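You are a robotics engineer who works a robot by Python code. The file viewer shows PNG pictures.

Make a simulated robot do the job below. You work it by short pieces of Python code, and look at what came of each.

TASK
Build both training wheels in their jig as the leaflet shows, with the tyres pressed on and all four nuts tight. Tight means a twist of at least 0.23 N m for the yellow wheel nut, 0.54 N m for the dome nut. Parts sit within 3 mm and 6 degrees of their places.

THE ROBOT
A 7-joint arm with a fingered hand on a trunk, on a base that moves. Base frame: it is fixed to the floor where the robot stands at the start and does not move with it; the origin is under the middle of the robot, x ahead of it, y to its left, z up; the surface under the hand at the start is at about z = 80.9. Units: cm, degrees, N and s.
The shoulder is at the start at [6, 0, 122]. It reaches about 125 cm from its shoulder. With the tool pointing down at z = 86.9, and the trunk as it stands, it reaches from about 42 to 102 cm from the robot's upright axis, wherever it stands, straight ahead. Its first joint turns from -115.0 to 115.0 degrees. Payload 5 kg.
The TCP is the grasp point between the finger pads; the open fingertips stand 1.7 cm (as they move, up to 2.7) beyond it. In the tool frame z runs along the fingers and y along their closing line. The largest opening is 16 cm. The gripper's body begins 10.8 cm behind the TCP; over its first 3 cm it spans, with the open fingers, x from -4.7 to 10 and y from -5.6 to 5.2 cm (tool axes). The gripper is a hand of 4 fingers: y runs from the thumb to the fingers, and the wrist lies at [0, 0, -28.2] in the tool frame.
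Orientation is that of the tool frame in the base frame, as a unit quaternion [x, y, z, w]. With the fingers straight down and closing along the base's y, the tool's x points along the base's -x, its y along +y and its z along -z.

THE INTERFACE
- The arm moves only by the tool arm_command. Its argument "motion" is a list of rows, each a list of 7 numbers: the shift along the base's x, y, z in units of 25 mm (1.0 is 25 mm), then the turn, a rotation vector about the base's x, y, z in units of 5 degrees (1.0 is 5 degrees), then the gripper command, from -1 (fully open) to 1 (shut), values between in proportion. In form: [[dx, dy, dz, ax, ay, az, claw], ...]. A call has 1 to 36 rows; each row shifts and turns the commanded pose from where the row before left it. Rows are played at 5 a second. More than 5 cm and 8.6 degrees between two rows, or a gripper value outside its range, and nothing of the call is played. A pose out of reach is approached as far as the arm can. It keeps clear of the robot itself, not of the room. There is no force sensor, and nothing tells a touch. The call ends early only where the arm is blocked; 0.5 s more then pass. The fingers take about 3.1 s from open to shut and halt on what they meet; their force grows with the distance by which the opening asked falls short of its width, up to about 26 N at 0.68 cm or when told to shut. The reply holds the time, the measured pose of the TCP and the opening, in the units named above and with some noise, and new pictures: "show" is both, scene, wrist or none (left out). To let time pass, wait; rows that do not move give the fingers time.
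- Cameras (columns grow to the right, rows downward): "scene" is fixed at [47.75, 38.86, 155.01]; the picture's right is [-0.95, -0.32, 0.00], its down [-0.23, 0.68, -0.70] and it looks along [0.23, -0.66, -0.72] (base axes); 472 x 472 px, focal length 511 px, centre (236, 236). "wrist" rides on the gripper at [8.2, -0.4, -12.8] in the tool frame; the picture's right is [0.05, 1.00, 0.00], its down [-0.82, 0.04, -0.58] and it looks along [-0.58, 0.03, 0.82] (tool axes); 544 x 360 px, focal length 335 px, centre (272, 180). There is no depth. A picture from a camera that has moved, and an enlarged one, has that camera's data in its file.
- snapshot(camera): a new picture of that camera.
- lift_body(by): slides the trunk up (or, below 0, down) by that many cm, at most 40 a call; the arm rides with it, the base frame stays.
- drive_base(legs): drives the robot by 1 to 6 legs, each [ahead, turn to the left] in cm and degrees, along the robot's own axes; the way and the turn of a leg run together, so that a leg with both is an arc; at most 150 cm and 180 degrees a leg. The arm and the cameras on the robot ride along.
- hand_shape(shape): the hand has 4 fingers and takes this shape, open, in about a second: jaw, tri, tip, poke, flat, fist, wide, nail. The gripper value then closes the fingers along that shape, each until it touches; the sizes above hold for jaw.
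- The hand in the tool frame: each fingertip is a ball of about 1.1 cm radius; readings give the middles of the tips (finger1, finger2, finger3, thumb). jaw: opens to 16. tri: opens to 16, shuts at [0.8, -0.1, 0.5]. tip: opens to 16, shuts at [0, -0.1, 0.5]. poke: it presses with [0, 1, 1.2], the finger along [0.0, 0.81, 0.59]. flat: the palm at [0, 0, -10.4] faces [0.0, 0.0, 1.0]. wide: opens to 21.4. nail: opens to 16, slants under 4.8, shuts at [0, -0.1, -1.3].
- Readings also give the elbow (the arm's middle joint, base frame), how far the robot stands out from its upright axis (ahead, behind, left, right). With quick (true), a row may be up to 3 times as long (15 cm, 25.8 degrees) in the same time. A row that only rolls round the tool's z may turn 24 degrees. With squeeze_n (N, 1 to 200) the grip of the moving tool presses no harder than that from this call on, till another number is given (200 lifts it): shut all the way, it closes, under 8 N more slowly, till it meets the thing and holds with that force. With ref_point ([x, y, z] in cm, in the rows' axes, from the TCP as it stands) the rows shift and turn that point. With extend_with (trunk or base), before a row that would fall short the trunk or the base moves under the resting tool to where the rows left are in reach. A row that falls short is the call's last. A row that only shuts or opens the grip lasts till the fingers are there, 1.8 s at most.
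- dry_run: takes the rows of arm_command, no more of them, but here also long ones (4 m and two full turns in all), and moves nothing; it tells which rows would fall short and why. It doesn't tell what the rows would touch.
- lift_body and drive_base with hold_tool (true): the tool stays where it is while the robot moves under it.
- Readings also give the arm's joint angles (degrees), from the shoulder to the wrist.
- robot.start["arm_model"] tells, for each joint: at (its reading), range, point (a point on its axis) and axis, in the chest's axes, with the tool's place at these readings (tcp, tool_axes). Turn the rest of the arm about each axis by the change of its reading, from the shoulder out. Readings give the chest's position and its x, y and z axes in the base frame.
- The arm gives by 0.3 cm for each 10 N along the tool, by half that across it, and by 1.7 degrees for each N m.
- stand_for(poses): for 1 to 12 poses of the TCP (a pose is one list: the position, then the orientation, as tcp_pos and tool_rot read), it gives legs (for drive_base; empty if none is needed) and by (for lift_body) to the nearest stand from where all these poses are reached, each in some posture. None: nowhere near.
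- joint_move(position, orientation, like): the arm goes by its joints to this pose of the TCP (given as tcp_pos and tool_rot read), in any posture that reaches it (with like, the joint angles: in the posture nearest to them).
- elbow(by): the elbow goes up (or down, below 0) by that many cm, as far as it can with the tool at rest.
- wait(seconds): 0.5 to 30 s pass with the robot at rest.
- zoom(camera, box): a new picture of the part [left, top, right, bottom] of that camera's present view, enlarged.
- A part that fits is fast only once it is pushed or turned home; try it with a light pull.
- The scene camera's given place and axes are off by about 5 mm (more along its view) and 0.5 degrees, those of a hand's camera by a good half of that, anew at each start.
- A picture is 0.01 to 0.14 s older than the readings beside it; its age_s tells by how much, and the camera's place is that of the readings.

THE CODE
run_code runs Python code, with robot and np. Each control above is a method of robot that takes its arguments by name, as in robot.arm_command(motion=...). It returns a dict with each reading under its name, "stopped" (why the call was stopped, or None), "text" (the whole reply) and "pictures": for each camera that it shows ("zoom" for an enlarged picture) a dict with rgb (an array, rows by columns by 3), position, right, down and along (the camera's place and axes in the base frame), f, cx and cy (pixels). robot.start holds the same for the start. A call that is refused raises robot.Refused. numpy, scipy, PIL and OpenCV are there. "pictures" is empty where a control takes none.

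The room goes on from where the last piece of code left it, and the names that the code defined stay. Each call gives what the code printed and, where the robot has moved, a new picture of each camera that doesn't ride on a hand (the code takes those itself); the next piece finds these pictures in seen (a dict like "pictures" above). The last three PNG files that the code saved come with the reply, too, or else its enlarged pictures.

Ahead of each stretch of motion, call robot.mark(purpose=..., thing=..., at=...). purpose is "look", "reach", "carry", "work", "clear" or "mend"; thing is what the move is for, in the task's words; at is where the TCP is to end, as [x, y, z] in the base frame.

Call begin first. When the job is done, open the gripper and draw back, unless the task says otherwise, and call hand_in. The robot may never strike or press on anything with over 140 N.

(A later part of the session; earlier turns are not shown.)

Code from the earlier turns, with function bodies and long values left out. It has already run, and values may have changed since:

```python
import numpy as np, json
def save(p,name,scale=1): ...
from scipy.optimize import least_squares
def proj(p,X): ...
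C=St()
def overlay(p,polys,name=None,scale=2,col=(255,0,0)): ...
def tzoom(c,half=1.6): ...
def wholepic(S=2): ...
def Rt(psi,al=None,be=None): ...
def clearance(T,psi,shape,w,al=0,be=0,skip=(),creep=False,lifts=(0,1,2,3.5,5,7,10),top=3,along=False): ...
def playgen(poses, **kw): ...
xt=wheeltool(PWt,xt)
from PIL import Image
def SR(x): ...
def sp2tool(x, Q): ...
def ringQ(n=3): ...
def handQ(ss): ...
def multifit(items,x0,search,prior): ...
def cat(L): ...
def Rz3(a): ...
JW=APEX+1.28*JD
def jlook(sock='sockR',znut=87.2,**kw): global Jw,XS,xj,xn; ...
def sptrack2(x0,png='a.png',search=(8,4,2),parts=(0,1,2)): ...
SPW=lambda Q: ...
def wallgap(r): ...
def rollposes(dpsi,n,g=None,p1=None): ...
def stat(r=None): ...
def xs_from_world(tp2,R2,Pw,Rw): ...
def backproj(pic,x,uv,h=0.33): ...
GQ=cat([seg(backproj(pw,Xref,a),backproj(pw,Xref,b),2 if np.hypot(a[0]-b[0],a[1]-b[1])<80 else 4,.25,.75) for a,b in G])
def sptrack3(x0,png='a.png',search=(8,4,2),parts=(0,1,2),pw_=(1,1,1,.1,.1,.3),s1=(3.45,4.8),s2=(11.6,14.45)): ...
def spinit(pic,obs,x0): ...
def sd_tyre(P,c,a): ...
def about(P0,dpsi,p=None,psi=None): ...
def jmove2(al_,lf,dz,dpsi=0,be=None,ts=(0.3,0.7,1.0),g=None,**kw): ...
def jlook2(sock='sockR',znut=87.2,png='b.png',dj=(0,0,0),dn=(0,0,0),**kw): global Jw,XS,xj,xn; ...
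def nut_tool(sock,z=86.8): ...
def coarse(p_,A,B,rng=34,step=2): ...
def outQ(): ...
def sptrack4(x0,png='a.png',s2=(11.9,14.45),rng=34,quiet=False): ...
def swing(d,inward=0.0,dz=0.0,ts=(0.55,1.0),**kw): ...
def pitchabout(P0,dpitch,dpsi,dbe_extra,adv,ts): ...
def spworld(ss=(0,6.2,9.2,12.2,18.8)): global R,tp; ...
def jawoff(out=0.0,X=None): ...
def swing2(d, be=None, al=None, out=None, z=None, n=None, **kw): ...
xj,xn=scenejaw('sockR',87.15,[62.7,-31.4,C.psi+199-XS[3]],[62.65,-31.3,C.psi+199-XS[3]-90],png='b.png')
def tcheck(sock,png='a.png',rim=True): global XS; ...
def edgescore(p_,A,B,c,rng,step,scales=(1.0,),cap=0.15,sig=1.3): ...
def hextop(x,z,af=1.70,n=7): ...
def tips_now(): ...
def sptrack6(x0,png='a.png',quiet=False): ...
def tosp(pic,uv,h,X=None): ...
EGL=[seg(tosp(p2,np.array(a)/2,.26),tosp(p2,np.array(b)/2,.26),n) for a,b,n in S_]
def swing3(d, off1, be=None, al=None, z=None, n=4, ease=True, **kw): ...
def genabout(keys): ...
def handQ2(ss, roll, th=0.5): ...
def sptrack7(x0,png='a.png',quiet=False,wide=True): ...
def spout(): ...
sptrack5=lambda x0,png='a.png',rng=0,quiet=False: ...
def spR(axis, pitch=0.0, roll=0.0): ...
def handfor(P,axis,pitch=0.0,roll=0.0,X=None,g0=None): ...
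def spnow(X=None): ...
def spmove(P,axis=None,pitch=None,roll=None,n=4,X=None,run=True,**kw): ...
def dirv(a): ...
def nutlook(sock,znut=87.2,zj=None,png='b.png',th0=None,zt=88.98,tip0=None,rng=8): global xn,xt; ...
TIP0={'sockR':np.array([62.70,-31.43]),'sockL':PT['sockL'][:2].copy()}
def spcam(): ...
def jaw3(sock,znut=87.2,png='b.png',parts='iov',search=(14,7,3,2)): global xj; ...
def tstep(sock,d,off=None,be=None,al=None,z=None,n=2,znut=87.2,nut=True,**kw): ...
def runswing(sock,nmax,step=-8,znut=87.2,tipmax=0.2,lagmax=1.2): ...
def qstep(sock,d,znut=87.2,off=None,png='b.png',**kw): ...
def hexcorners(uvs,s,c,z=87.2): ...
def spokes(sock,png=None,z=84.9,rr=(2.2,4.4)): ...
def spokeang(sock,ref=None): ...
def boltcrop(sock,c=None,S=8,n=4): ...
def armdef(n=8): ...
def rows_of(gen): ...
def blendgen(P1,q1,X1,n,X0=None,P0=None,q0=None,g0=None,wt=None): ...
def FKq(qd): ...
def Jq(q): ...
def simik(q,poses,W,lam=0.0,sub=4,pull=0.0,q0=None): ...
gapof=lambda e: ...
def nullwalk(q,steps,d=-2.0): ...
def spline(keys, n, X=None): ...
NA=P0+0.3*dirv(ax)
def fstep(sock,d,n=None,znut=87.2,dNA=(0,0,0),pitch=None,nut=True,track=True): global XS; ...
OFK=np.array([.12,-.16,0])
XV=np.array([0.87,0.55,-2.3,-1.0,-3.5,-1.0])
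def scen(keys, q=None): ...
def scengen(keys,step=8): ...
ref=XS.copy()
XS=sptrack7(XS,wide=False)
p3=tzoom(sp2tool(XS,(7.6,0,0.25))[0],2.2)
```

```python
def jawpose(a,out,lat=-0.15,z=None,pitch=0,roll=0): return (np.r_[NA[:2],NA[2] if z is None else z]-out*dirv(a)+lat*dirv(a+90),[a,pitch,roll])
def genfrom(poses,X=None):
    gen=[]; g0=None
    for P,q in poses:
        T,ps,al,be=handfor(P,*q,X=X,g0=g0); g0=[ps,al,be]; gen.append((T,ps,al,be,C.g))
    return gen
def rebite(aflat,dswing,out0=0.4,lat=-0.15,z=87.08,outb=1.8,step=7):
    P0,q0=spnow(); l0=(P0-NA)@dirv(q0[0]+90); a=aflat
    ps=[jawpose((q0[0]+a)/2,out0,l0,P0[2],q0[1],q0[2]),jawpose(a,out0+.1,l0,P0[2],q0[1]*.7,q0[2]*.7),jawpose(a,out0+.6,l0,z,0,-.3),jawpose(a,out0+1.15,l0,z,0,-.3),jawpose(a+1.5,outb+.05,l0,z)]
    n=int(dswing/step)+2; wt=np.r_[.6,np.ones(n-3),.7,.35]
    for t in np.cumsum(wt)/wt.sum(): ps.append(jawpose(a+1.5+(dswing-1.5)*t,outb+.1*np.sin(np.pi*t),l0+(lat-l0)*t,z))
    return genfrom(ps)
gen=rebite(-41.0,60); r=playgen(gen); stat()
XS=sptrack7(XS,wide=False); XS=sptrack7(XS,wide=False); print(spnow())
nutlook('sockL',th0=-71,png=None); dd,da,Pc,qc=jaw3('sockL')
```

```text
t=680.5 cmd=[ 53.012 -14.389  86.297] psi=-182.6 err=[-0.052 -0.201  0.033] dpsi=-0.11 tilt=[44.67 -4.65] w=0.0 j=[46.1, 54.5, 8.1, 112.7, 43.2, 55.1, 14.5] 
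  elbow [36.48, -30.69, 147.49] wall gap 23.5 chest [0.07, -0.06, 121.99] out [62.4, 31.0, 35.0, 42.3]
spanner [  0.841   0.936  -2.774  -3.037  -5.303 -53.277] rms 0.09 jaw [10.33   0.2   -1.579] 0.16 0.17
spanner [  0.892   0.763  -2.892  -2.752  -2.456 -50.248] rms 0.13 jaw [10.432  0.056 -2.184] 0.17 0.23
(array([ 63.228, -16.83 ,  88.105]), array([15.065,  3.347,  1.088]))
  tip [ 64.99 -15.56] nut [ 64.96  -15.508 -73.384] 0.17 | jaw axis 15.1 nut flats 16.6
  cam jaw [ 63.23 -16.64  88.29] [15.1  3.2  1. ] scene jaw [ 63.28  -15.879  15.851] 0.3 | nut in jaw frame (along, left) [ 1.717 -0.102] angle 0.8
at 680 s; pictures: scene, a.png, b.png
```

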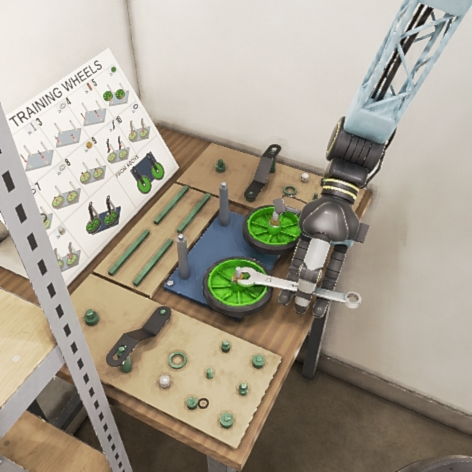

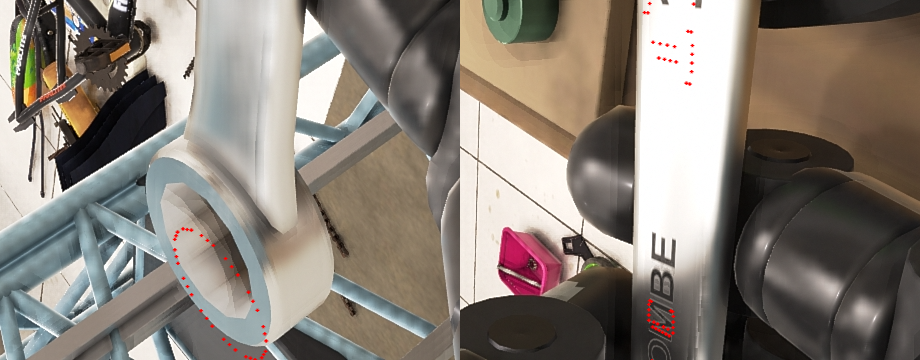

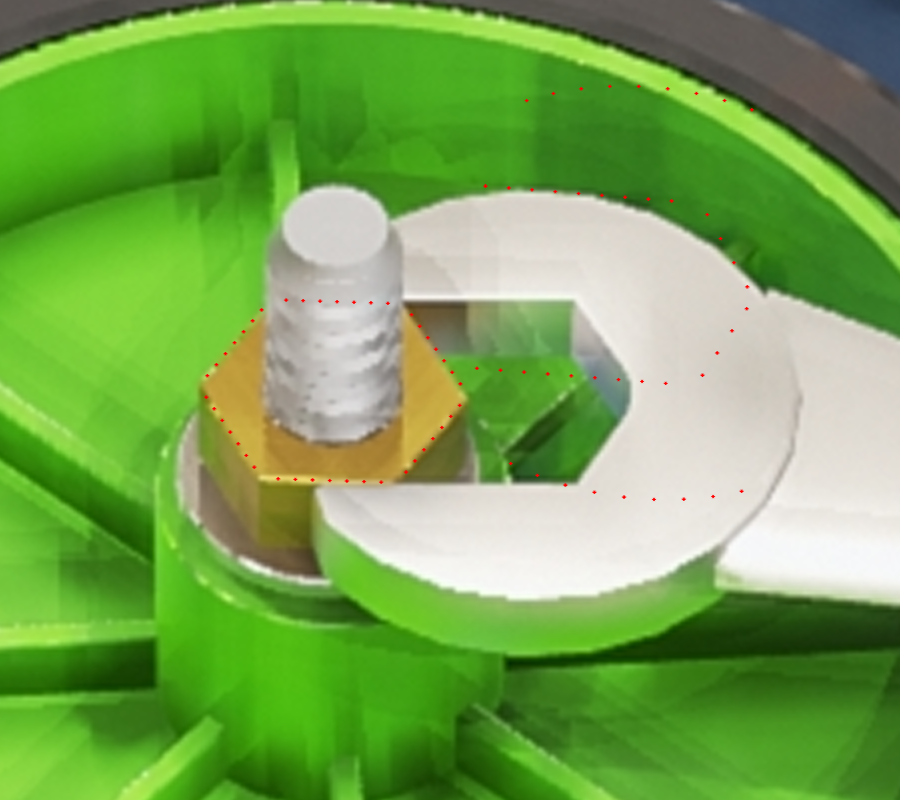

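```python
XS=sptrack7([1.65,0.9,-2.3,-1.5,-6,-51]); XS=sptrack7(XS,wide=False); print(spnow()); dd,da,Pc,qc=jaw3('sockL'); print(C.last['fingertips'])
```

```text
spanner [  1.447   0.791  -2.057  -1.25   -6.112 -51.175] rms 0.13 jaw [10.937  0.341 -0.736] 0.38 0.45
spanner [  1.441   0.763  -2.018  -1.425  -6.36  -51.158] rms 0.09 jaw [10.924  0.284 -0.656] 0.37 0.46
(array([ 63.843, -15.814,  87.001]), array([17.289, -0.125,  0.217]))
  cam jaw [ 63.84 -15.63  87.18] [17.4 -0.3  0.1] scene jaw [ 64.016 -15.551  17.955] 0.19 | nut in jaw frame (along, left) [ 0.912 -0.25 ] angle -1.3
[[2.95, 0.03, 0.48], [0.03, 1.29, 1.19], [-3.03, -0.09, 0.56], [-0.02, -0.2, 0.25]]
at 680 s; pictures: a.png, b.png
```

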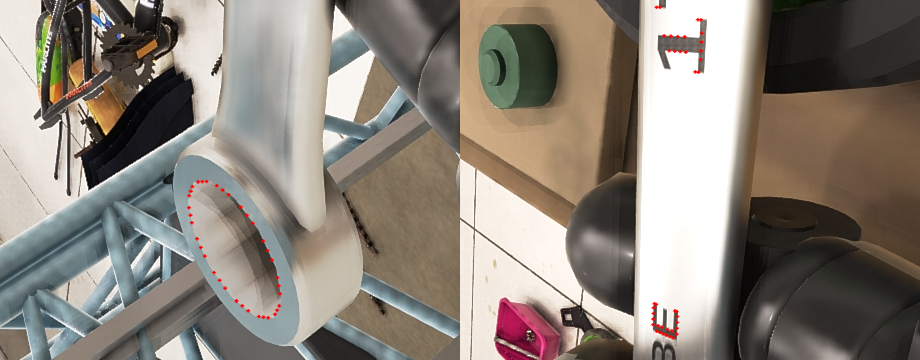

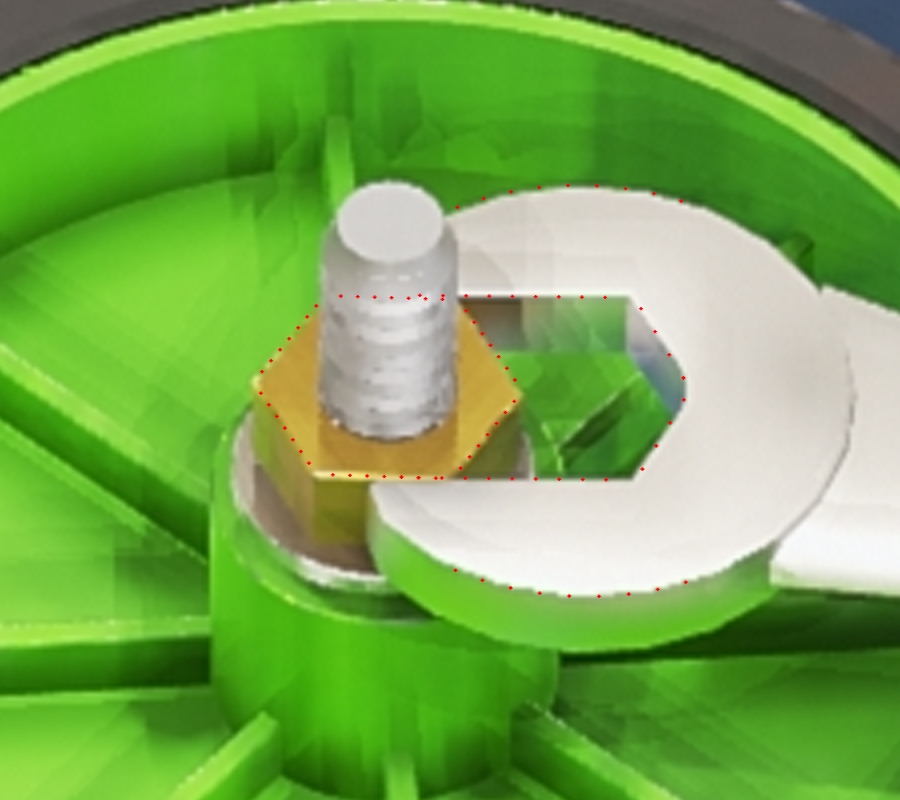

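```python
robot.mark(purpose='mend',thing='yellow nut',at=[61.6,-4.8,86.4])
P0,q0=spnow(); l0=(P0-NA)@dirv(q0[0]+90); o0=-(P0-NA)@dirv(q0[0]); print(l0,o0)
a=q0[0]-1.2; ps=[jawpose(a+.4,o0-.05,l0,P0[2]+.05),jawpose(a,o0-.3,l0,87.08),jawpose(a,o0-.6,l0,87.08),jawpose(a,o0-.8,l0,87.08)]
r=playgen(genfrom(ps)); XS=sptrack7(XS); print(spnow()); nutlook('sockL',th0=-73,png=None); dd,da,Pc,qc=jaw3('sockL')
```

```text
-0.0678747283771834 1.0756538663953148
t=681.8 cmd=[ 53.806 -13.922  86.346] psi=-183.7 err=[-0.136 -0.008  0.084] dpsi=-0.01 tilt=[44.53 -5.46] w=0.0 j=[45.9, 54.4, 8.7, 113.0, 44.5, 54.2, 14.7] 
spanner [  1.463   0.797  -2.056  -1.36   -5.103 -50.253] rms 0.1 jaw [10.975  0.323 -0.906] 0.38 0.43
(array([ 64.629, -15.794,  87.208]), array([15.068,  0.738,  0.919]))
  tip [ 64.979 -15.533] nut [ 64.904 -15.695 -72.518] 0.13 | jaw axis 15.1 nut flats 17.5
  cam jaw [ 64.61 -15.64  87.33] [15.2  0.6  1. ] scene jaw [ 64.762 -15.354  16.373] 0.19 | nut in jaw frame (along, left) [ 0.04  -0.367] angle 1.1
at 682 s; pictures: scene, a.png, b.png
```

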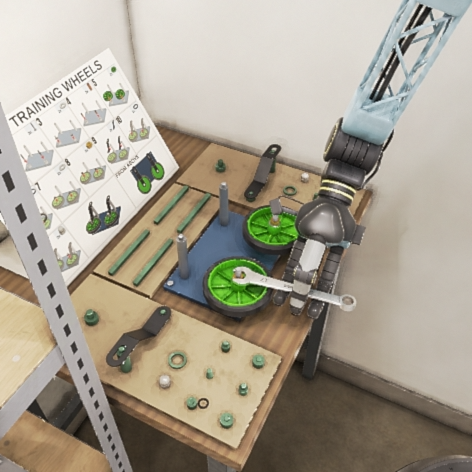

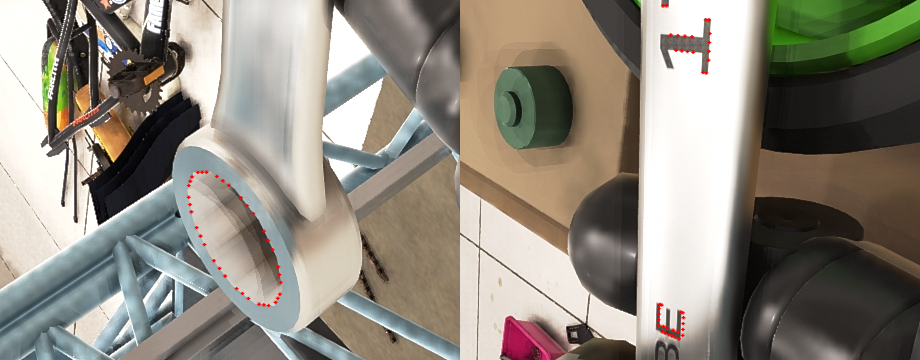

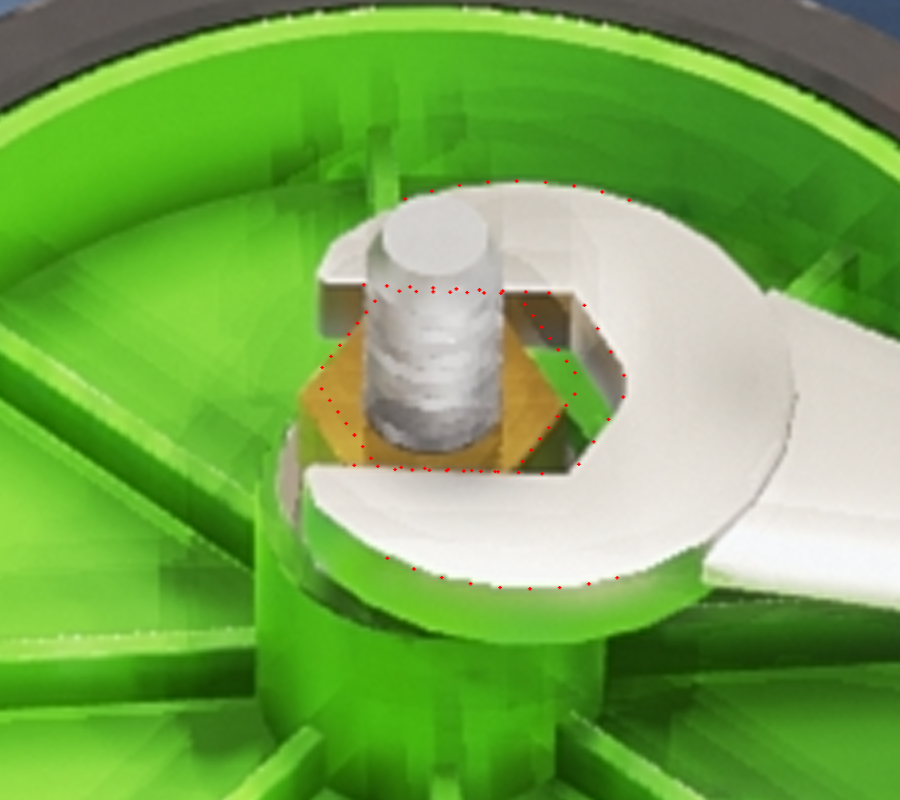

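```python
robot.mark(purpose='work',thing='yellow nut',at=[61.6,-4.6,86.3])
def sweepgen(d,back=0.0,step=5.5,dz=0.0):
    off=Rt(C.psi).T@(NA-C.p); n=int(abs(d)/step)+2; wt=np.r_[.4,.75,np.ones(n-4),.75,.4] if n>=5 else np.ones(n); ts=np.cumsum(wt)/wt.sum()
    gen=[(NA+[0,0,dz*min(1,3*t)]-Rt(C.psi+d*t)@off,C.psi+d*t,C.al,C.be,C.g) for t in ts]
    if back: gen+=[(NA+[0,0,dz]-Rt(C.psi+d+b)@off,C.psi+d+b,C.al,C.be,C.g) for b in (0,back*.6,back)]
    return gen
r=playgen(sweepgen(-67,back=2.5,dz=-0.06)); stat()
XS=sptrack7(XS); XS=sptrack7(XS,wide=False); print(spnow()); nutlook('sockL',th0=-137,png=None); dd,da,Pc,qc=jaw3('sockL')
```

```text
t=685.4 cmd=[61.457 -4.813 86.286] psi=-248.2 err=[-0.127 -0.157  0.034] dpsi=0.06 tilt=[ 14.08 -42.43] w=0.0 j=[42.6, 55.1, 23.3, 140.5, 154.2, 50.6, -33.2] 
  elbow [38.71, -27.76, 147.37] wall gap 26.7 chest [0.09, -0.04, 121.99] out [64.4, 31.0, 35.0, 37.0]
spanner [  1.308   1.118  -1.998  -2.651  -7.995 -50.348] rms 0.12 jaw [10.736  0.434 -0.369] 0.22 0.28
spanner [  1.32    1.148  -2.002  -3.501  -6.116 -54.522] rms 0.18 jaw [10.785  0.343 -0.667] 0.22 0.3
(array([ 64.526, -15.157,  86.974]), array([-47.303,   1.758,  -3.607]))
  tip [ 64.986 -15.537] nut [  64.958  -15.432 -133.751] 0.19 | jaw axis -47.3 nut flats -43.8
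  cam jaw [ 64.75 -15.    87.18] [-47.1   1.5  -3.7] scene jaw [ 64.841 -15.249 -44.184] 0.23 | nut in jaw frame (along, left) [ 0.212 -0.049] angle 0.4
at 688 s; pictures: scene, a.png, b.png
```

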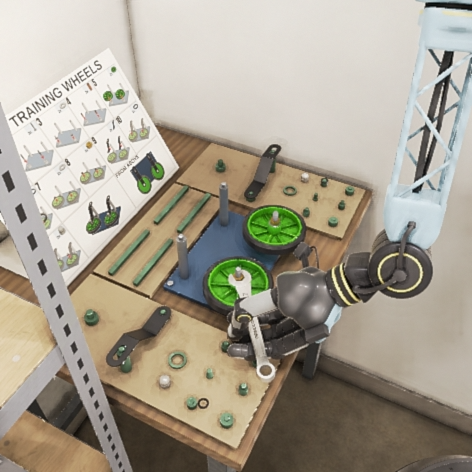

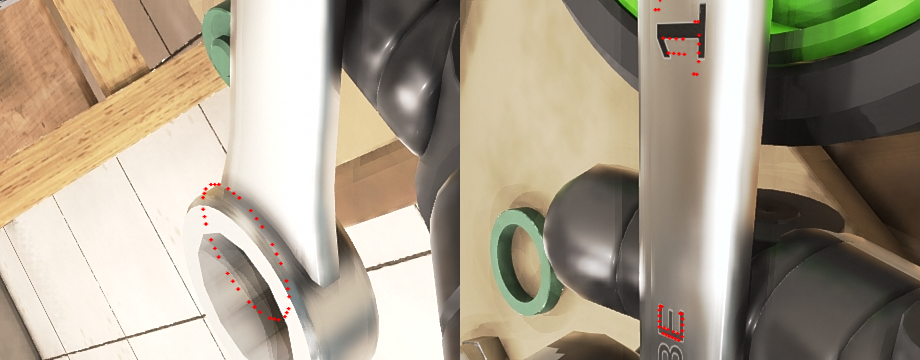

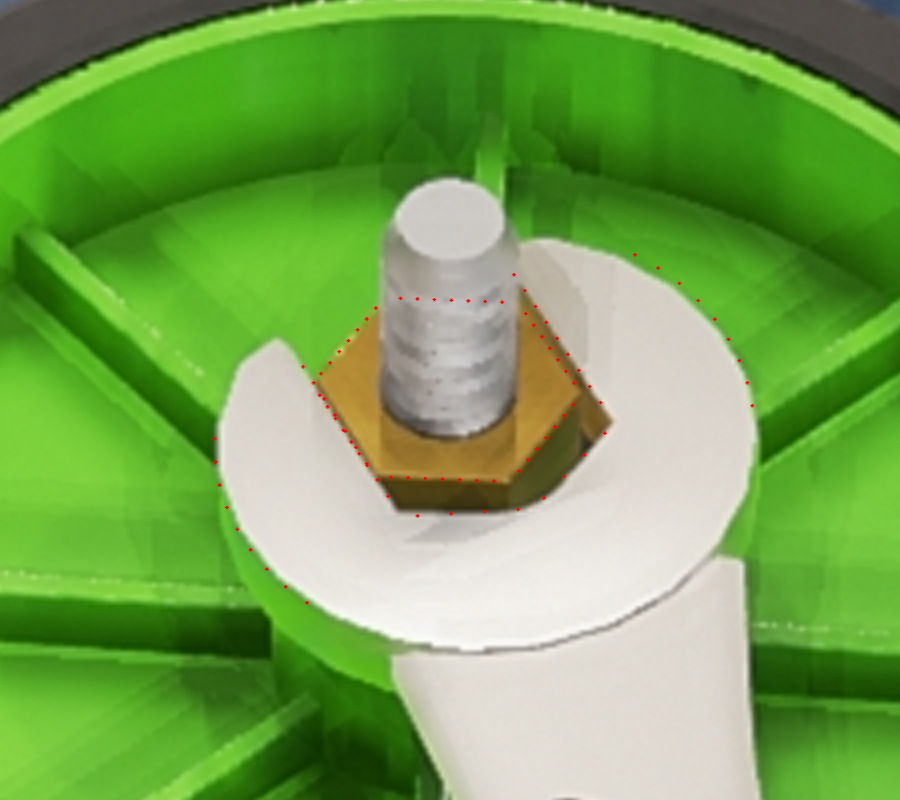

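```python
def sptrackm(starts,png='a.png'):
    # several starts, judged by edge support in fixed pictures
    x0=np.array(starts[0],float); p1=tzoom(sp2tool(x0,(0,0,.55))[0],3.0); p2=tzoom(sp2tool(x0,(12.5,0,0))[0],2.5); RQ=ringQ(); HQ=cat([GQ]+EGL+([handQ(np.linspace(11.7,14.0,10))] if abs(x0[5])<12 else [])); Q=cat([RQ,outQ()]); res=[]
    for x0 in starts:
        x0=np.array(x0,float); c1=proj(p1,sp2tool(x0,(0,0,.55)))[0]; c2=proj(p2,sp2tool(x0,(12.5,0,.33)))[0]
        s1,d1,_=edgescore(p1,sp2tool(x0,Q[0]),sp2tool(x0,Q[1]),c1,20,2); s2,d2,_=edgescore(p2,sp2tool(x0,HQ[0]),sp2tool(x0,HQ[1]),c2,24,2,cap=0.6)
        x1=least_squares(lambda x:np.r_[proj(p1,sp2tool(x,(0,0,.55)))[0]-c1-d1,proj(p2,sp2tool(x,(12.5,0,.33)))[0]-c2-d2,(x-x0)*[1,1,3,.1,.1,3]],x0).x
        items=[(p1,lambda x:(sp2tool(x,RQ[0]),sp2tool(x,RQ[1]))),(p2,lambda x:(sp2tool(x,HQ[0]),sp2tool(x,HQ[1])))]
        x,rms=multifit(items,x1,(5,3,2),lambda x:(x-x1)*np.array([1,1,1,.1,.1,.05]))
        sc=edgescore(p1,sp2tool(x,RQ[0]),sp2tool(x,RQ[1]),c1,0,1)[0]+edgescore(p2,sp2tool(x,HQ[0]),sp2tool(x,HQ[1]),c2,0,1,cap=0.6)[0]; res.append((sc-rms*.3,rms,x))
    res.sort(key=lambda r:-r[0]); sc,rms,x=res[0]; print('spanner',x.round(3),'rms',round(rms,2),'jaw',sp2tool(x,JW)[0].round(3),'score',round(sc,2))
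    if png: Image.fromarray(np.hstack([overlay(p_,[m(x)[0]],None,1)[:,40:500] for p_,m in items])).save(png)
    return x
def forkstarts(x0): return [[x0+dx,0.8+.55*u,-2.05-.95*u,-1.3-2.2*u,-5.2-4*u,-51] for u in (0.5,0,0.25,0.75,1.0) for dx in (0,.3,-.3)]
XS=sptrackm(forkstarts(1.45)); P0,q0=spnow(); print(P0,q0)
```

```text
spanner [  1.56    1.12   -2.557  -3.237  -8.288 -53.691] rms 0.04 jaw [10.972  0.357 -0.866] score 0.83
[ 64.435 -15.383  87.096] [-45.782   0.185  -2.768]
at 690 s; pictures: a.png
```

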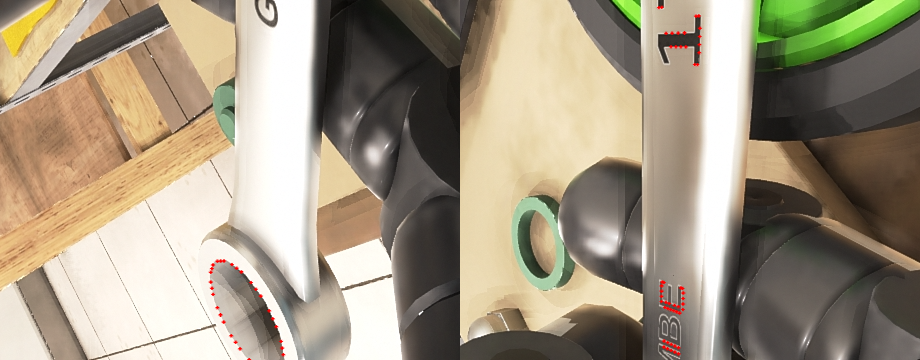

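```python
l0=(P0-NA)@dirv(q0[0]+90); o0=-(P0-NA)@dirv(q0[0]); print(l0,o0); a=q0[0]+0.8
ps=[jawpose(a-.4,o0,l0,P0[2]+.08,.2,-1.2),jawpose(a,o0+.05,l0,P0[2]+.15,.4,0.2)]+[jawpose(a,o0+d,l0,P0[2]+.18,.4,0.2) for d in (.35,.8,1.3,1.7,1.9)]
r=playgen(genfrom(ps)); XS=sptrackm(forkstarts(XS[0]+.1)); print(spnow()); nutlook('sockL',th0=-134,png=None); dd,da,Pc,qc=jaw3('sockL')
```

```text
-0.2647106198568834 0.3227268375679979
t=694.2 cmd=[59.998 -3.502 86.556] psi=-247.5 err=[ 0.022 -0.028 -0.036] dpsi=0.08 tilt=[ 15.3  -43.94] w=0.0 j=[43.2, 57.1, 23.1, 142.6, 152.0, 56.0, -34.7] 
spanner [  1.563   1.132  -2.534  -3.361  -7.996 -57.87 ] rms 0.13 jaw [10.98   0.373 -0.875] score 0.82
(array([ 63.078, -14.06 ,  87.27 ]), array([-45.146,   0.672,  -3.995]))
  tip [ 64.975 -15.55 ] nut [  64.932  -15.445 -134.199] 0.24 | jaw axis -45.1 nut flats -44.2
  cam jaw [ 63.3  -13.88  87.55] [-45.1   0.7  -4. ] scene jaw [ 63.485 -13.792 -44.221] 0.2 | nut in jaw frame (along, left) [ 2.19  -0.175] angle 0.0
at 696 s; pictures: scene, a.png, b.png
```

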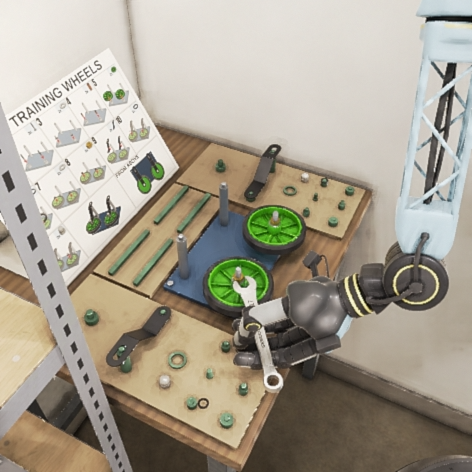

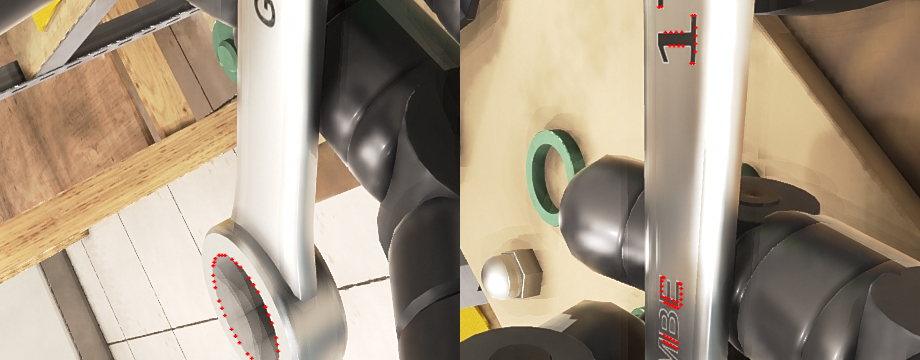

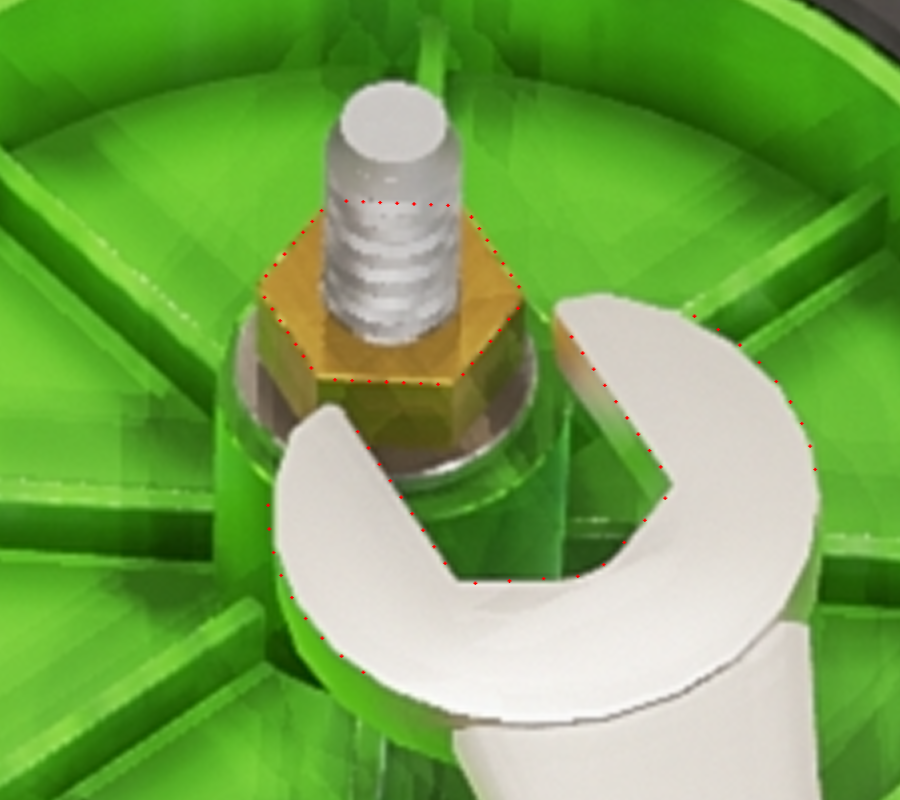

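```python
def swingback(a1,out1,lat,z,step=7,X=None):
    P0,q0=spnow(); l0=(P0-NA)@dirv(q0[0]+90); o0=-(P0-NA)@dirv(q0[0]); n=int(abs(a1-q0[0])/step)+3; wt=np.r_[.35,.7,np.ones(n-4),.7,.35]; ps=[]
    for t in np.cumsum(wt)/wt.sum(): ps.append(jawpose(q0[0]+(a1-q0[0])*t,o0+(out1-o0)*t**3,l0+(lat-l0)*t,P0[2]+(z-P0[2])*t,q0[1]*(1-t),q0[2]*(1-t)))
    return genfrom(ps,X)
gen=swingback(15.3,1.75,-0.18,87.12)
o=simik(C.last['joint angles'],[(T+OFK,Rt(ps,al,be)) for T,ps,al,be,g in gen],[1]*7,sub=3)
for (T,ps,al,be,g),(q,e) in list(zip(gen,o))[1::3]: print(T.round(1),round(ps,1),round(al),q.round(0),gapof(e),clearance(T,ps,'jaw',-2.1,al,be,skip=('yL','yR'))[:3])
assert min(gapof(e) for q,e in o)>13
r=playgen(gen); stat(); XS=sptrackm([XS,XS+[0,-.1,.15,0,1,3]]); print(spnow()); nutlook('sockL',th0=-74.2,png=None); dd,da,Pc,qc=jaw3('sockL')
```

```text
[58.6 -4.2 86.6] -240.6 55 [ 47.  57.  22. 141. 140.  51. -33.] 23.1 [(2.47, 'pgL2', 'mid'), (2.53, 'wheelL', 'outer'), (2.88, 'pgL3', 'outer')]
[55.2 -6.9 86.6] -220.9 56 [ 58.  56.  22. 134.  99.  38. -16.] 17.2 [(2.54, 'wheelL', 'outer'), (3.58, 'pgL2', 'mid'), (6.03, 'pgL1', 'outer')]
[ 53.  -10.7  86.7] -201.2 57 [ 54.  56.  14. 123.  62.  48.   7.] 19.2 [(2.41, 'wheelL', 'outer'), (6.79, 'pgL2', 'mid'), (7.23, 'wheelR', 'palm')]
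[ 52.5 -13.5  86.7] -187.8 58 [ 49.  57.  10. 113.  47.  59.  14.] 21.0 [(2.19, 'wheelL', 'outer'), (4.22, 'wheelR', 'palm'), (7.24, 'plate', 'outer')]
t=701.0 cmd=[ 52.498 -13.502  86.71 ] psi=-187.8 err=[-0.038 -0.208 -0.1  ] dpsi=0.04 tilt=[48.13 -7.78] w=0.0 j=[49.5, 56.9, 9.6, 113.0, 46.1, 58.7, 14.0] 
  elbow [35.35, -33.09, 145.48] wall gap 21.0 chest [0.07, -0.04, 121.97] out [61.0, 31.0, 35.0, 44.3]
spanner [  1.551   1.086  -2.424  -3.261  -8.146 -57.421] rms 0.07 jaw [10.965  0.34  -0.742] score 0.81
(array([ 63.215, -15.934,  87.077]), array([15.375, -0.164,  0.463]))
  tip [ 64.977 -15.55 ] nut [ 64.936 -15.44  -72.782] 0.27 | jaw axis 15.4 nut flats 17.2
  cam jaw [ 63.27 -15.97  87.21] [15.6 -0.4  0.5] scene jaw [ 63.394 -15.757  16.41 ] 0.16 | nut in jaw frame (along, left) [ 1.568 -0.132] angle 0.8
at 701 s; pictures: scene, a.png, b.png
```

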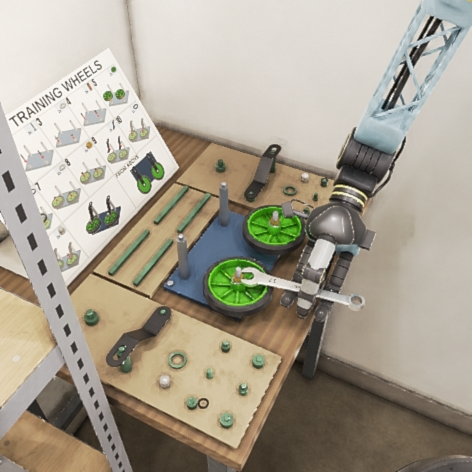

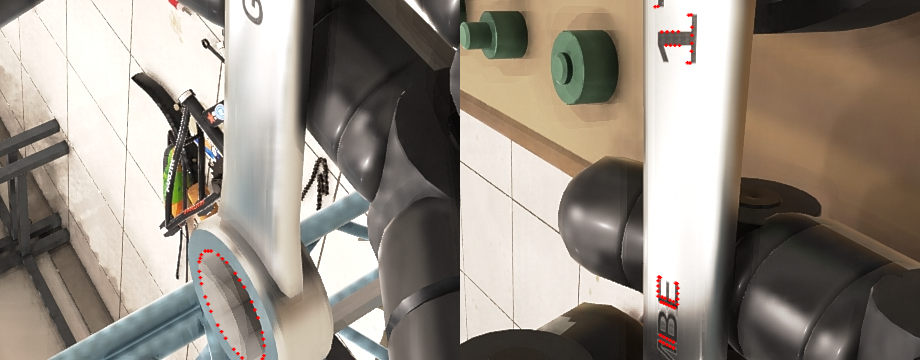

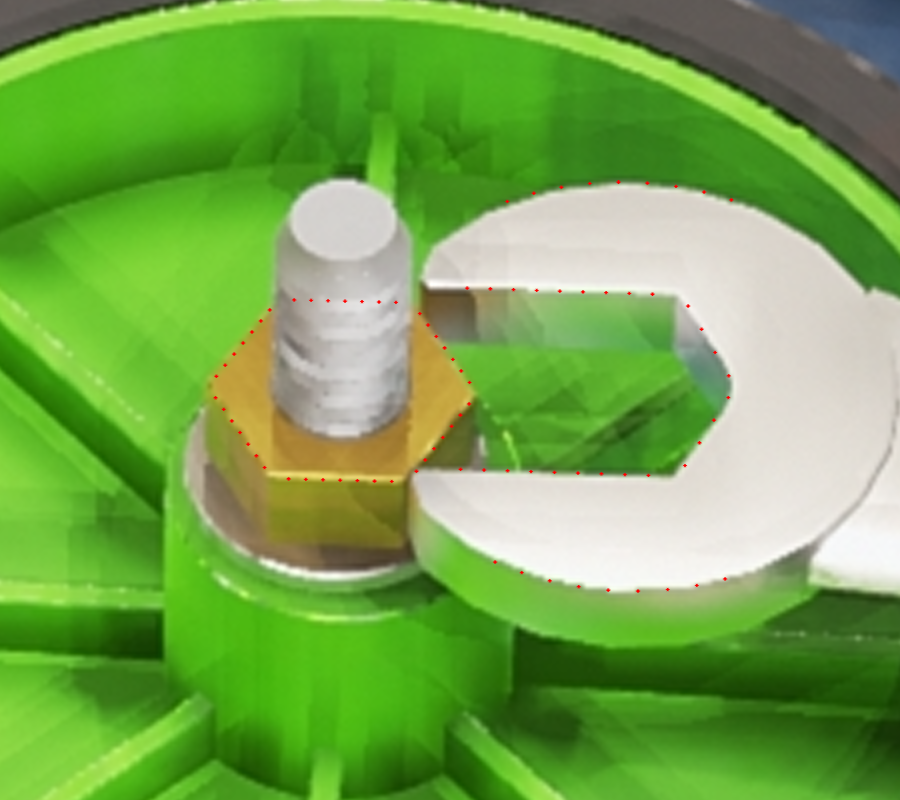

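```python
P0,q0=spnow(); ax=q0[0]+0.3
ps=[(P0+d*dirv(ax)+[0,0,.03],[ax,0,0]) for d in (.12,.3,.55,.9,1.25,1.45)]
r=playgen(genfrom(ps)); XS=sptrackm([XS,XS+[-.4,0,0,0,0,0]]); print(spnow()); nutlook('sockL',th0=-74,png=None); dd,da,Pc,qc=jaw3('sockL')
```

```text
t=705.1 cmd=[ 53.883 -13.17   86.689] psi=-187.4 err=[-0.013 -0.16   0.091] dpsi=-0.38 tilt=[47.92 -7.76] w=0.0 j=[48.6, 57.0, 10.1, 112.1, 46.6, 58.4, 15.0] 
spanner [  1.553   1.094  -2.435  -3.383  -8.352 -57.539] rms 0.09 jaw [10.959  0.329 -0.72 ] score 0.81
(array([ 64.609, -15.517,  87.104]), array([15.913, -0.009, -0.135]))
  tip [ 64.979 -15.541] nut [ 64.96  -15.48  -74.939] 0.34 | jaw axis 15.9 nut flats 15.1
  cam jaw [ 64.72 -15.43  87.13] [15.8 -0.3  0.1] scene jaw [ 64.838 -15.431  16.672] 0.24 | nut in jaw frame (along, left) [ 0.102 -0.082] angle -1.6
at 705 s; pictures: scene, a.png, b.png
```

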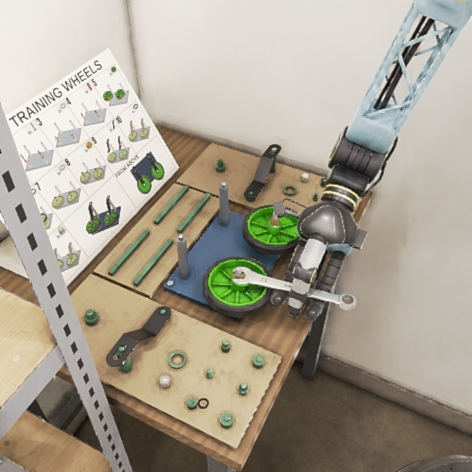

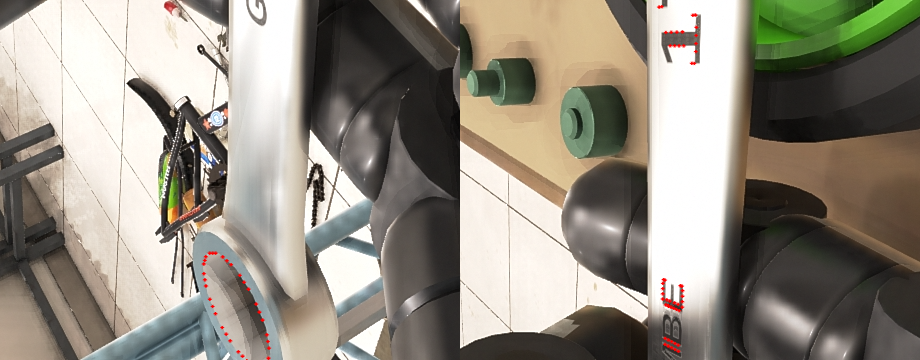

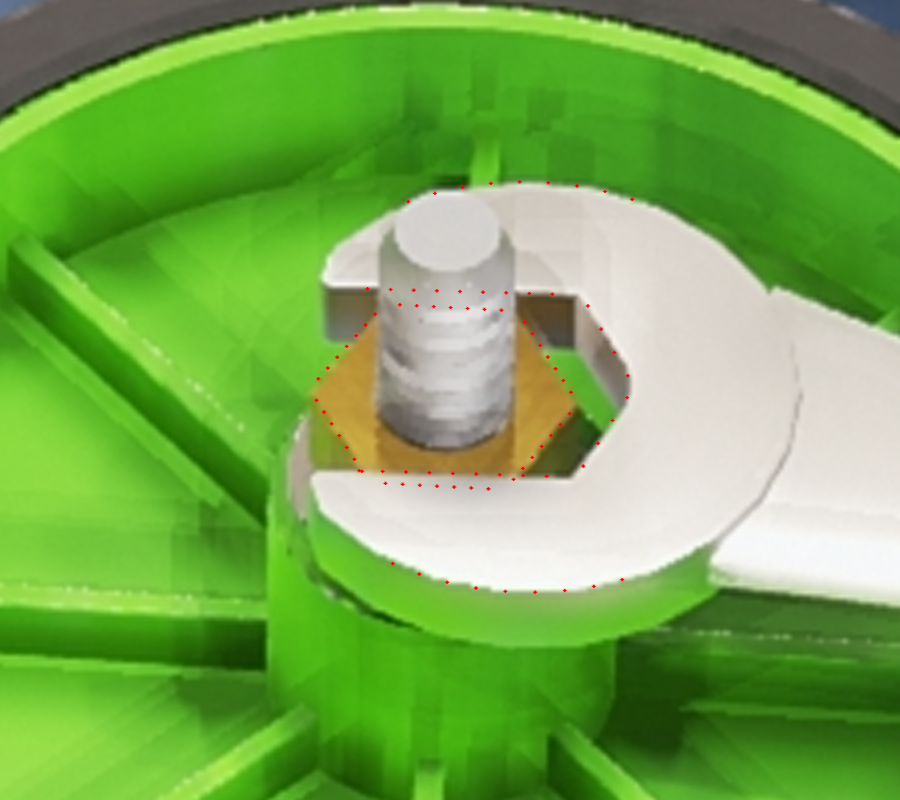

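```python
def fstep2(sock,d,back=0.0,dal=0.0,dz=0.0,znut=87.2):
    global XS
    gen=sweepgen(d,back,dz=dz)
    if dal:
        P0,q0=spnow(); X1=XS.copy(); X1[5]-=dal; g2=[]; g0=None; n=len(gen)
        for k,(T,ps,al,be,g) in enumerate(gen):
            t=min(1,(k+1)/3); P=T+Rt(ps,al,be)@sp2tool(XS,JW)[0]; T,ps,al,be=handfor(P,q0[0]+ps-C.psi,q0[1],q0[2],X=XS+(X1-XS)*t,g0=g0); g0=[ps,al,be]; g2.append((T,ps,al,be,g))
        gen=g2; XS=X1
    prev=xn[2]; r=playgen(gen); nutlook(sock,znut,th0=prev+d,tip0=xt); turned=xn[2]-prev
    XS=sptrackm([XS]+[XS+np.array([0,.55,-.95,-2.2,-4,0])*u for u in (.25,.5,1.0)]); P,q=spnow()
    print('  == turned',round(turned,1),'lean',(xt-TIP0[sock]).round(2),'jaw-axis',(Rz3(q[0]).T@(P-NA)).round(2),'q',q.round(1),'gap',wallgap(r)); return turned
for k,d in enumerate((-24,-21,-19)):
    prev=XS.copy(); t_=fstep2('sockL',d,dal=-4 if k==0 else 0,dz=-.05 if k==0 else 0)
    if t_>d+6+(3 if k==0 else 0) or XS[3]-prev[3]<-2.5: break
```

```text
t=709.1 cmd=[55.736 -8.938 86.442] psi=-211.0 err=[-0.116 -0.192 -0.022] dpsi=0.29 tilt=[ 38.74 -25.25] w=0.0 j=[55.9, 54.9, 20.1, 127.6, 76.9, 37.8, 1.2] 
  tip [ 64.975 -15.517] nut [ 65.004 -15.542 -89.012] 0.36 | jaw axis -8.1 nut flats 1.0
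spanner [  1.655   1.566  -2.779  -5.102  -9.279 -57.305] rms 0.13 jaw [11.006  0.521 -0.912] score 0.5
  == turned -14.1 lean [-0.01  0.02] jaw-axis [-0.33 -0.27 -0.02] q [-6.3  0.8 -4.2] gap 18.7
at 710 s; pictures: scene, b.png, a.png
```

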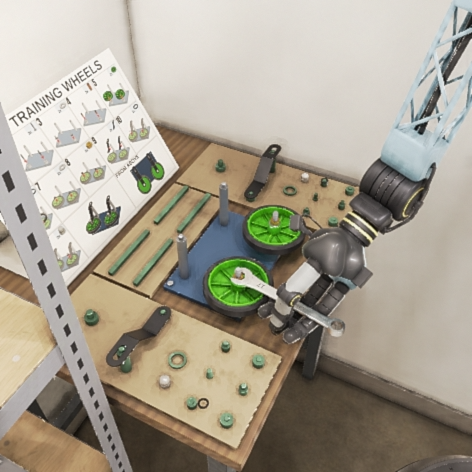

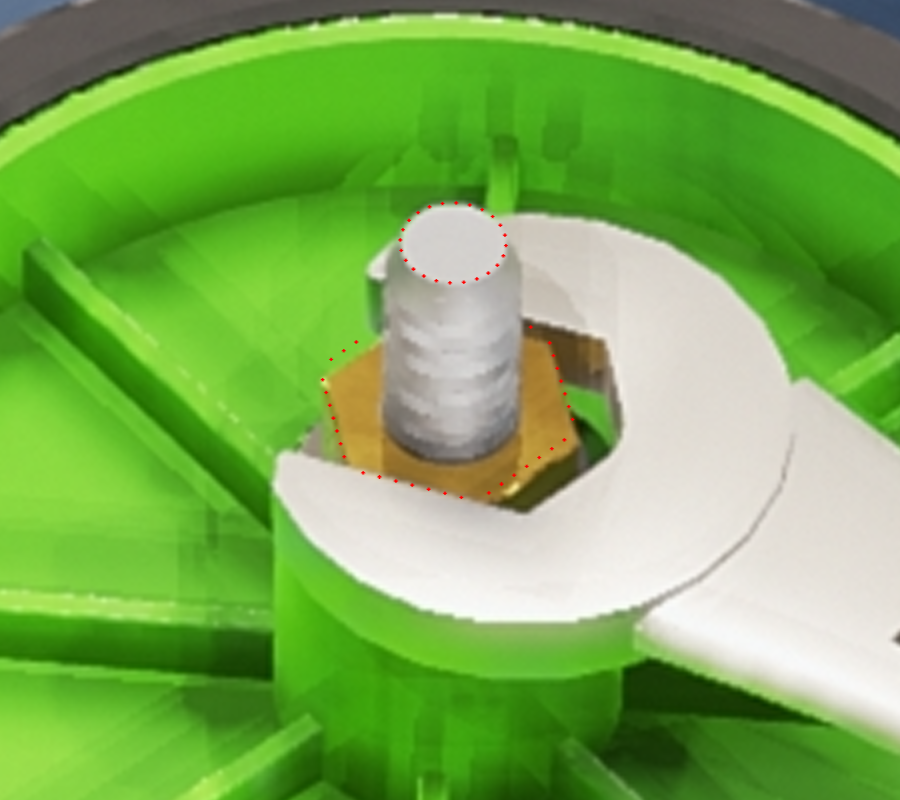

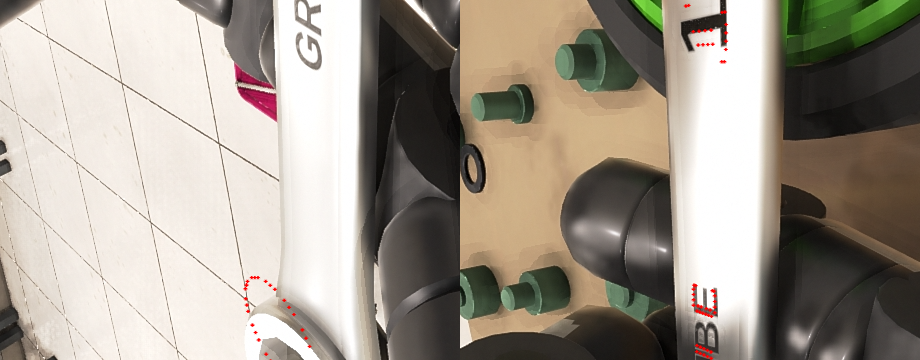

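```python
def sptrackj(starts,jrel=(-0.25,-0.2,0.05),png='a.png'):
    # like sptrackm, with the jaw held near the bolt axis
    def jres(x):
        P=C.p+Rt(C.psi)@sp2tool(x,JW)[0]; Rw=Rt(C.psi)@SR(x); a=np.degrees(np.arctan2(Rw[1,0],Rw[0,0]))+15.3; return (Rz3(a).T@(P-NA)-jrel)*[2,15,12]
    x0=np.array(starts[0],float); p1=tzoom(sp2tool(x0,(1,0,.55))[0],3.0); p2=tzoom(sp2tool(x0,(12.0,0,0))[0],2.5); RQ=ringQ(); HQ=cat([GQ]+EGL+([handQ(np.linspace(11.7,14.0,10))] if abs(x0[5])<12 else [])); res=[]
    for x0 in starts:
        x0=np.array(x0,float); x0=least_squares(lambda x:np.r_[jres(x),(x-x0)*[30,30,30,.1,.1,30]],x0).x; c2=proj(p2,sp2tool(x0,(12.5,0,.33)))[0]
        s2,d2,_=edgescore(p2,sp2tool(x0,HQ[0]),sp2tool(x0,HQ[1]),c2,24,2,cap=0.6)
        x1=least_squares(lambda x:np.r_[jres(x),proj(p2,sp2tool(x,(12.5,0,.33)))[0]-c2-d2,(x-x0)*[1,1,3,.1,.1,3]],x0).x
        items=[(p2,lambda x:(sp2tool(x,HQ[0]),sp2tool(x,HQ[1]))),(p1,lambda x:(sp2tool(x,RQ[0]),sp2tool(x,RQ[1])))]
        x,rms=multifit(items,x1,(6,4,2),lambda x:np.r_[jres(x),(x-x1)*np.array([1,1,1,.1,.1,.3])])
        sc=edgescore(p2,sp2tool(x,HQ[0]),sp2tool(x,HQ[1]),c2,0,1,cap=0.6)[0]+edgescore(p1,sp2tool(x,RQ[0]),sp2tool(x,RQ[1]),c2,0,1)[0]; res.append((sc-rms*.2,rms,x))
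    res.sort(key=lambda r:-r[0]); sc,rms,x=res[0]; print('spanner',x.round(3),'rms',round(rms,2),'jaw',sp2tool(x,JW)[0].round(3),'score',round(sc,2))
    if png: Image.fromarray(np.hstack([overlay(p_,[m(x)[0]],None,1)[:,40:500] for p_,m in items[::-1]])).save(png)
    return x
XS=sptrackj([[x_,1.1+.55*u,-2.45-.95*u,-4,-10,-56] for u in (1,.6,.8,1.2,1.4) for x_ in (1.6,1.9)]); print(spnow()); nutlook('sockL',th0=-92,tip0=xt); save(wholepic(2),'c.png',1)
```

```text
spanner [  1.85    1.555  -3.165  -6.281 -11.561 -53.578] rms 0.04 jaw [11.096  0.306 -0.939] score 0.52
(array([ 64.618, -15.62 ,  87.18 ]), array([-3.809,  0.351, -0.688]))
  tip [ 64.983 -15.533] nut [ 64.95  -15.457 -88.744] 0.3 | jaw axis -3.8 nut flats 1.3
at 714 s; pictures: a.png, b.png, c.png
```

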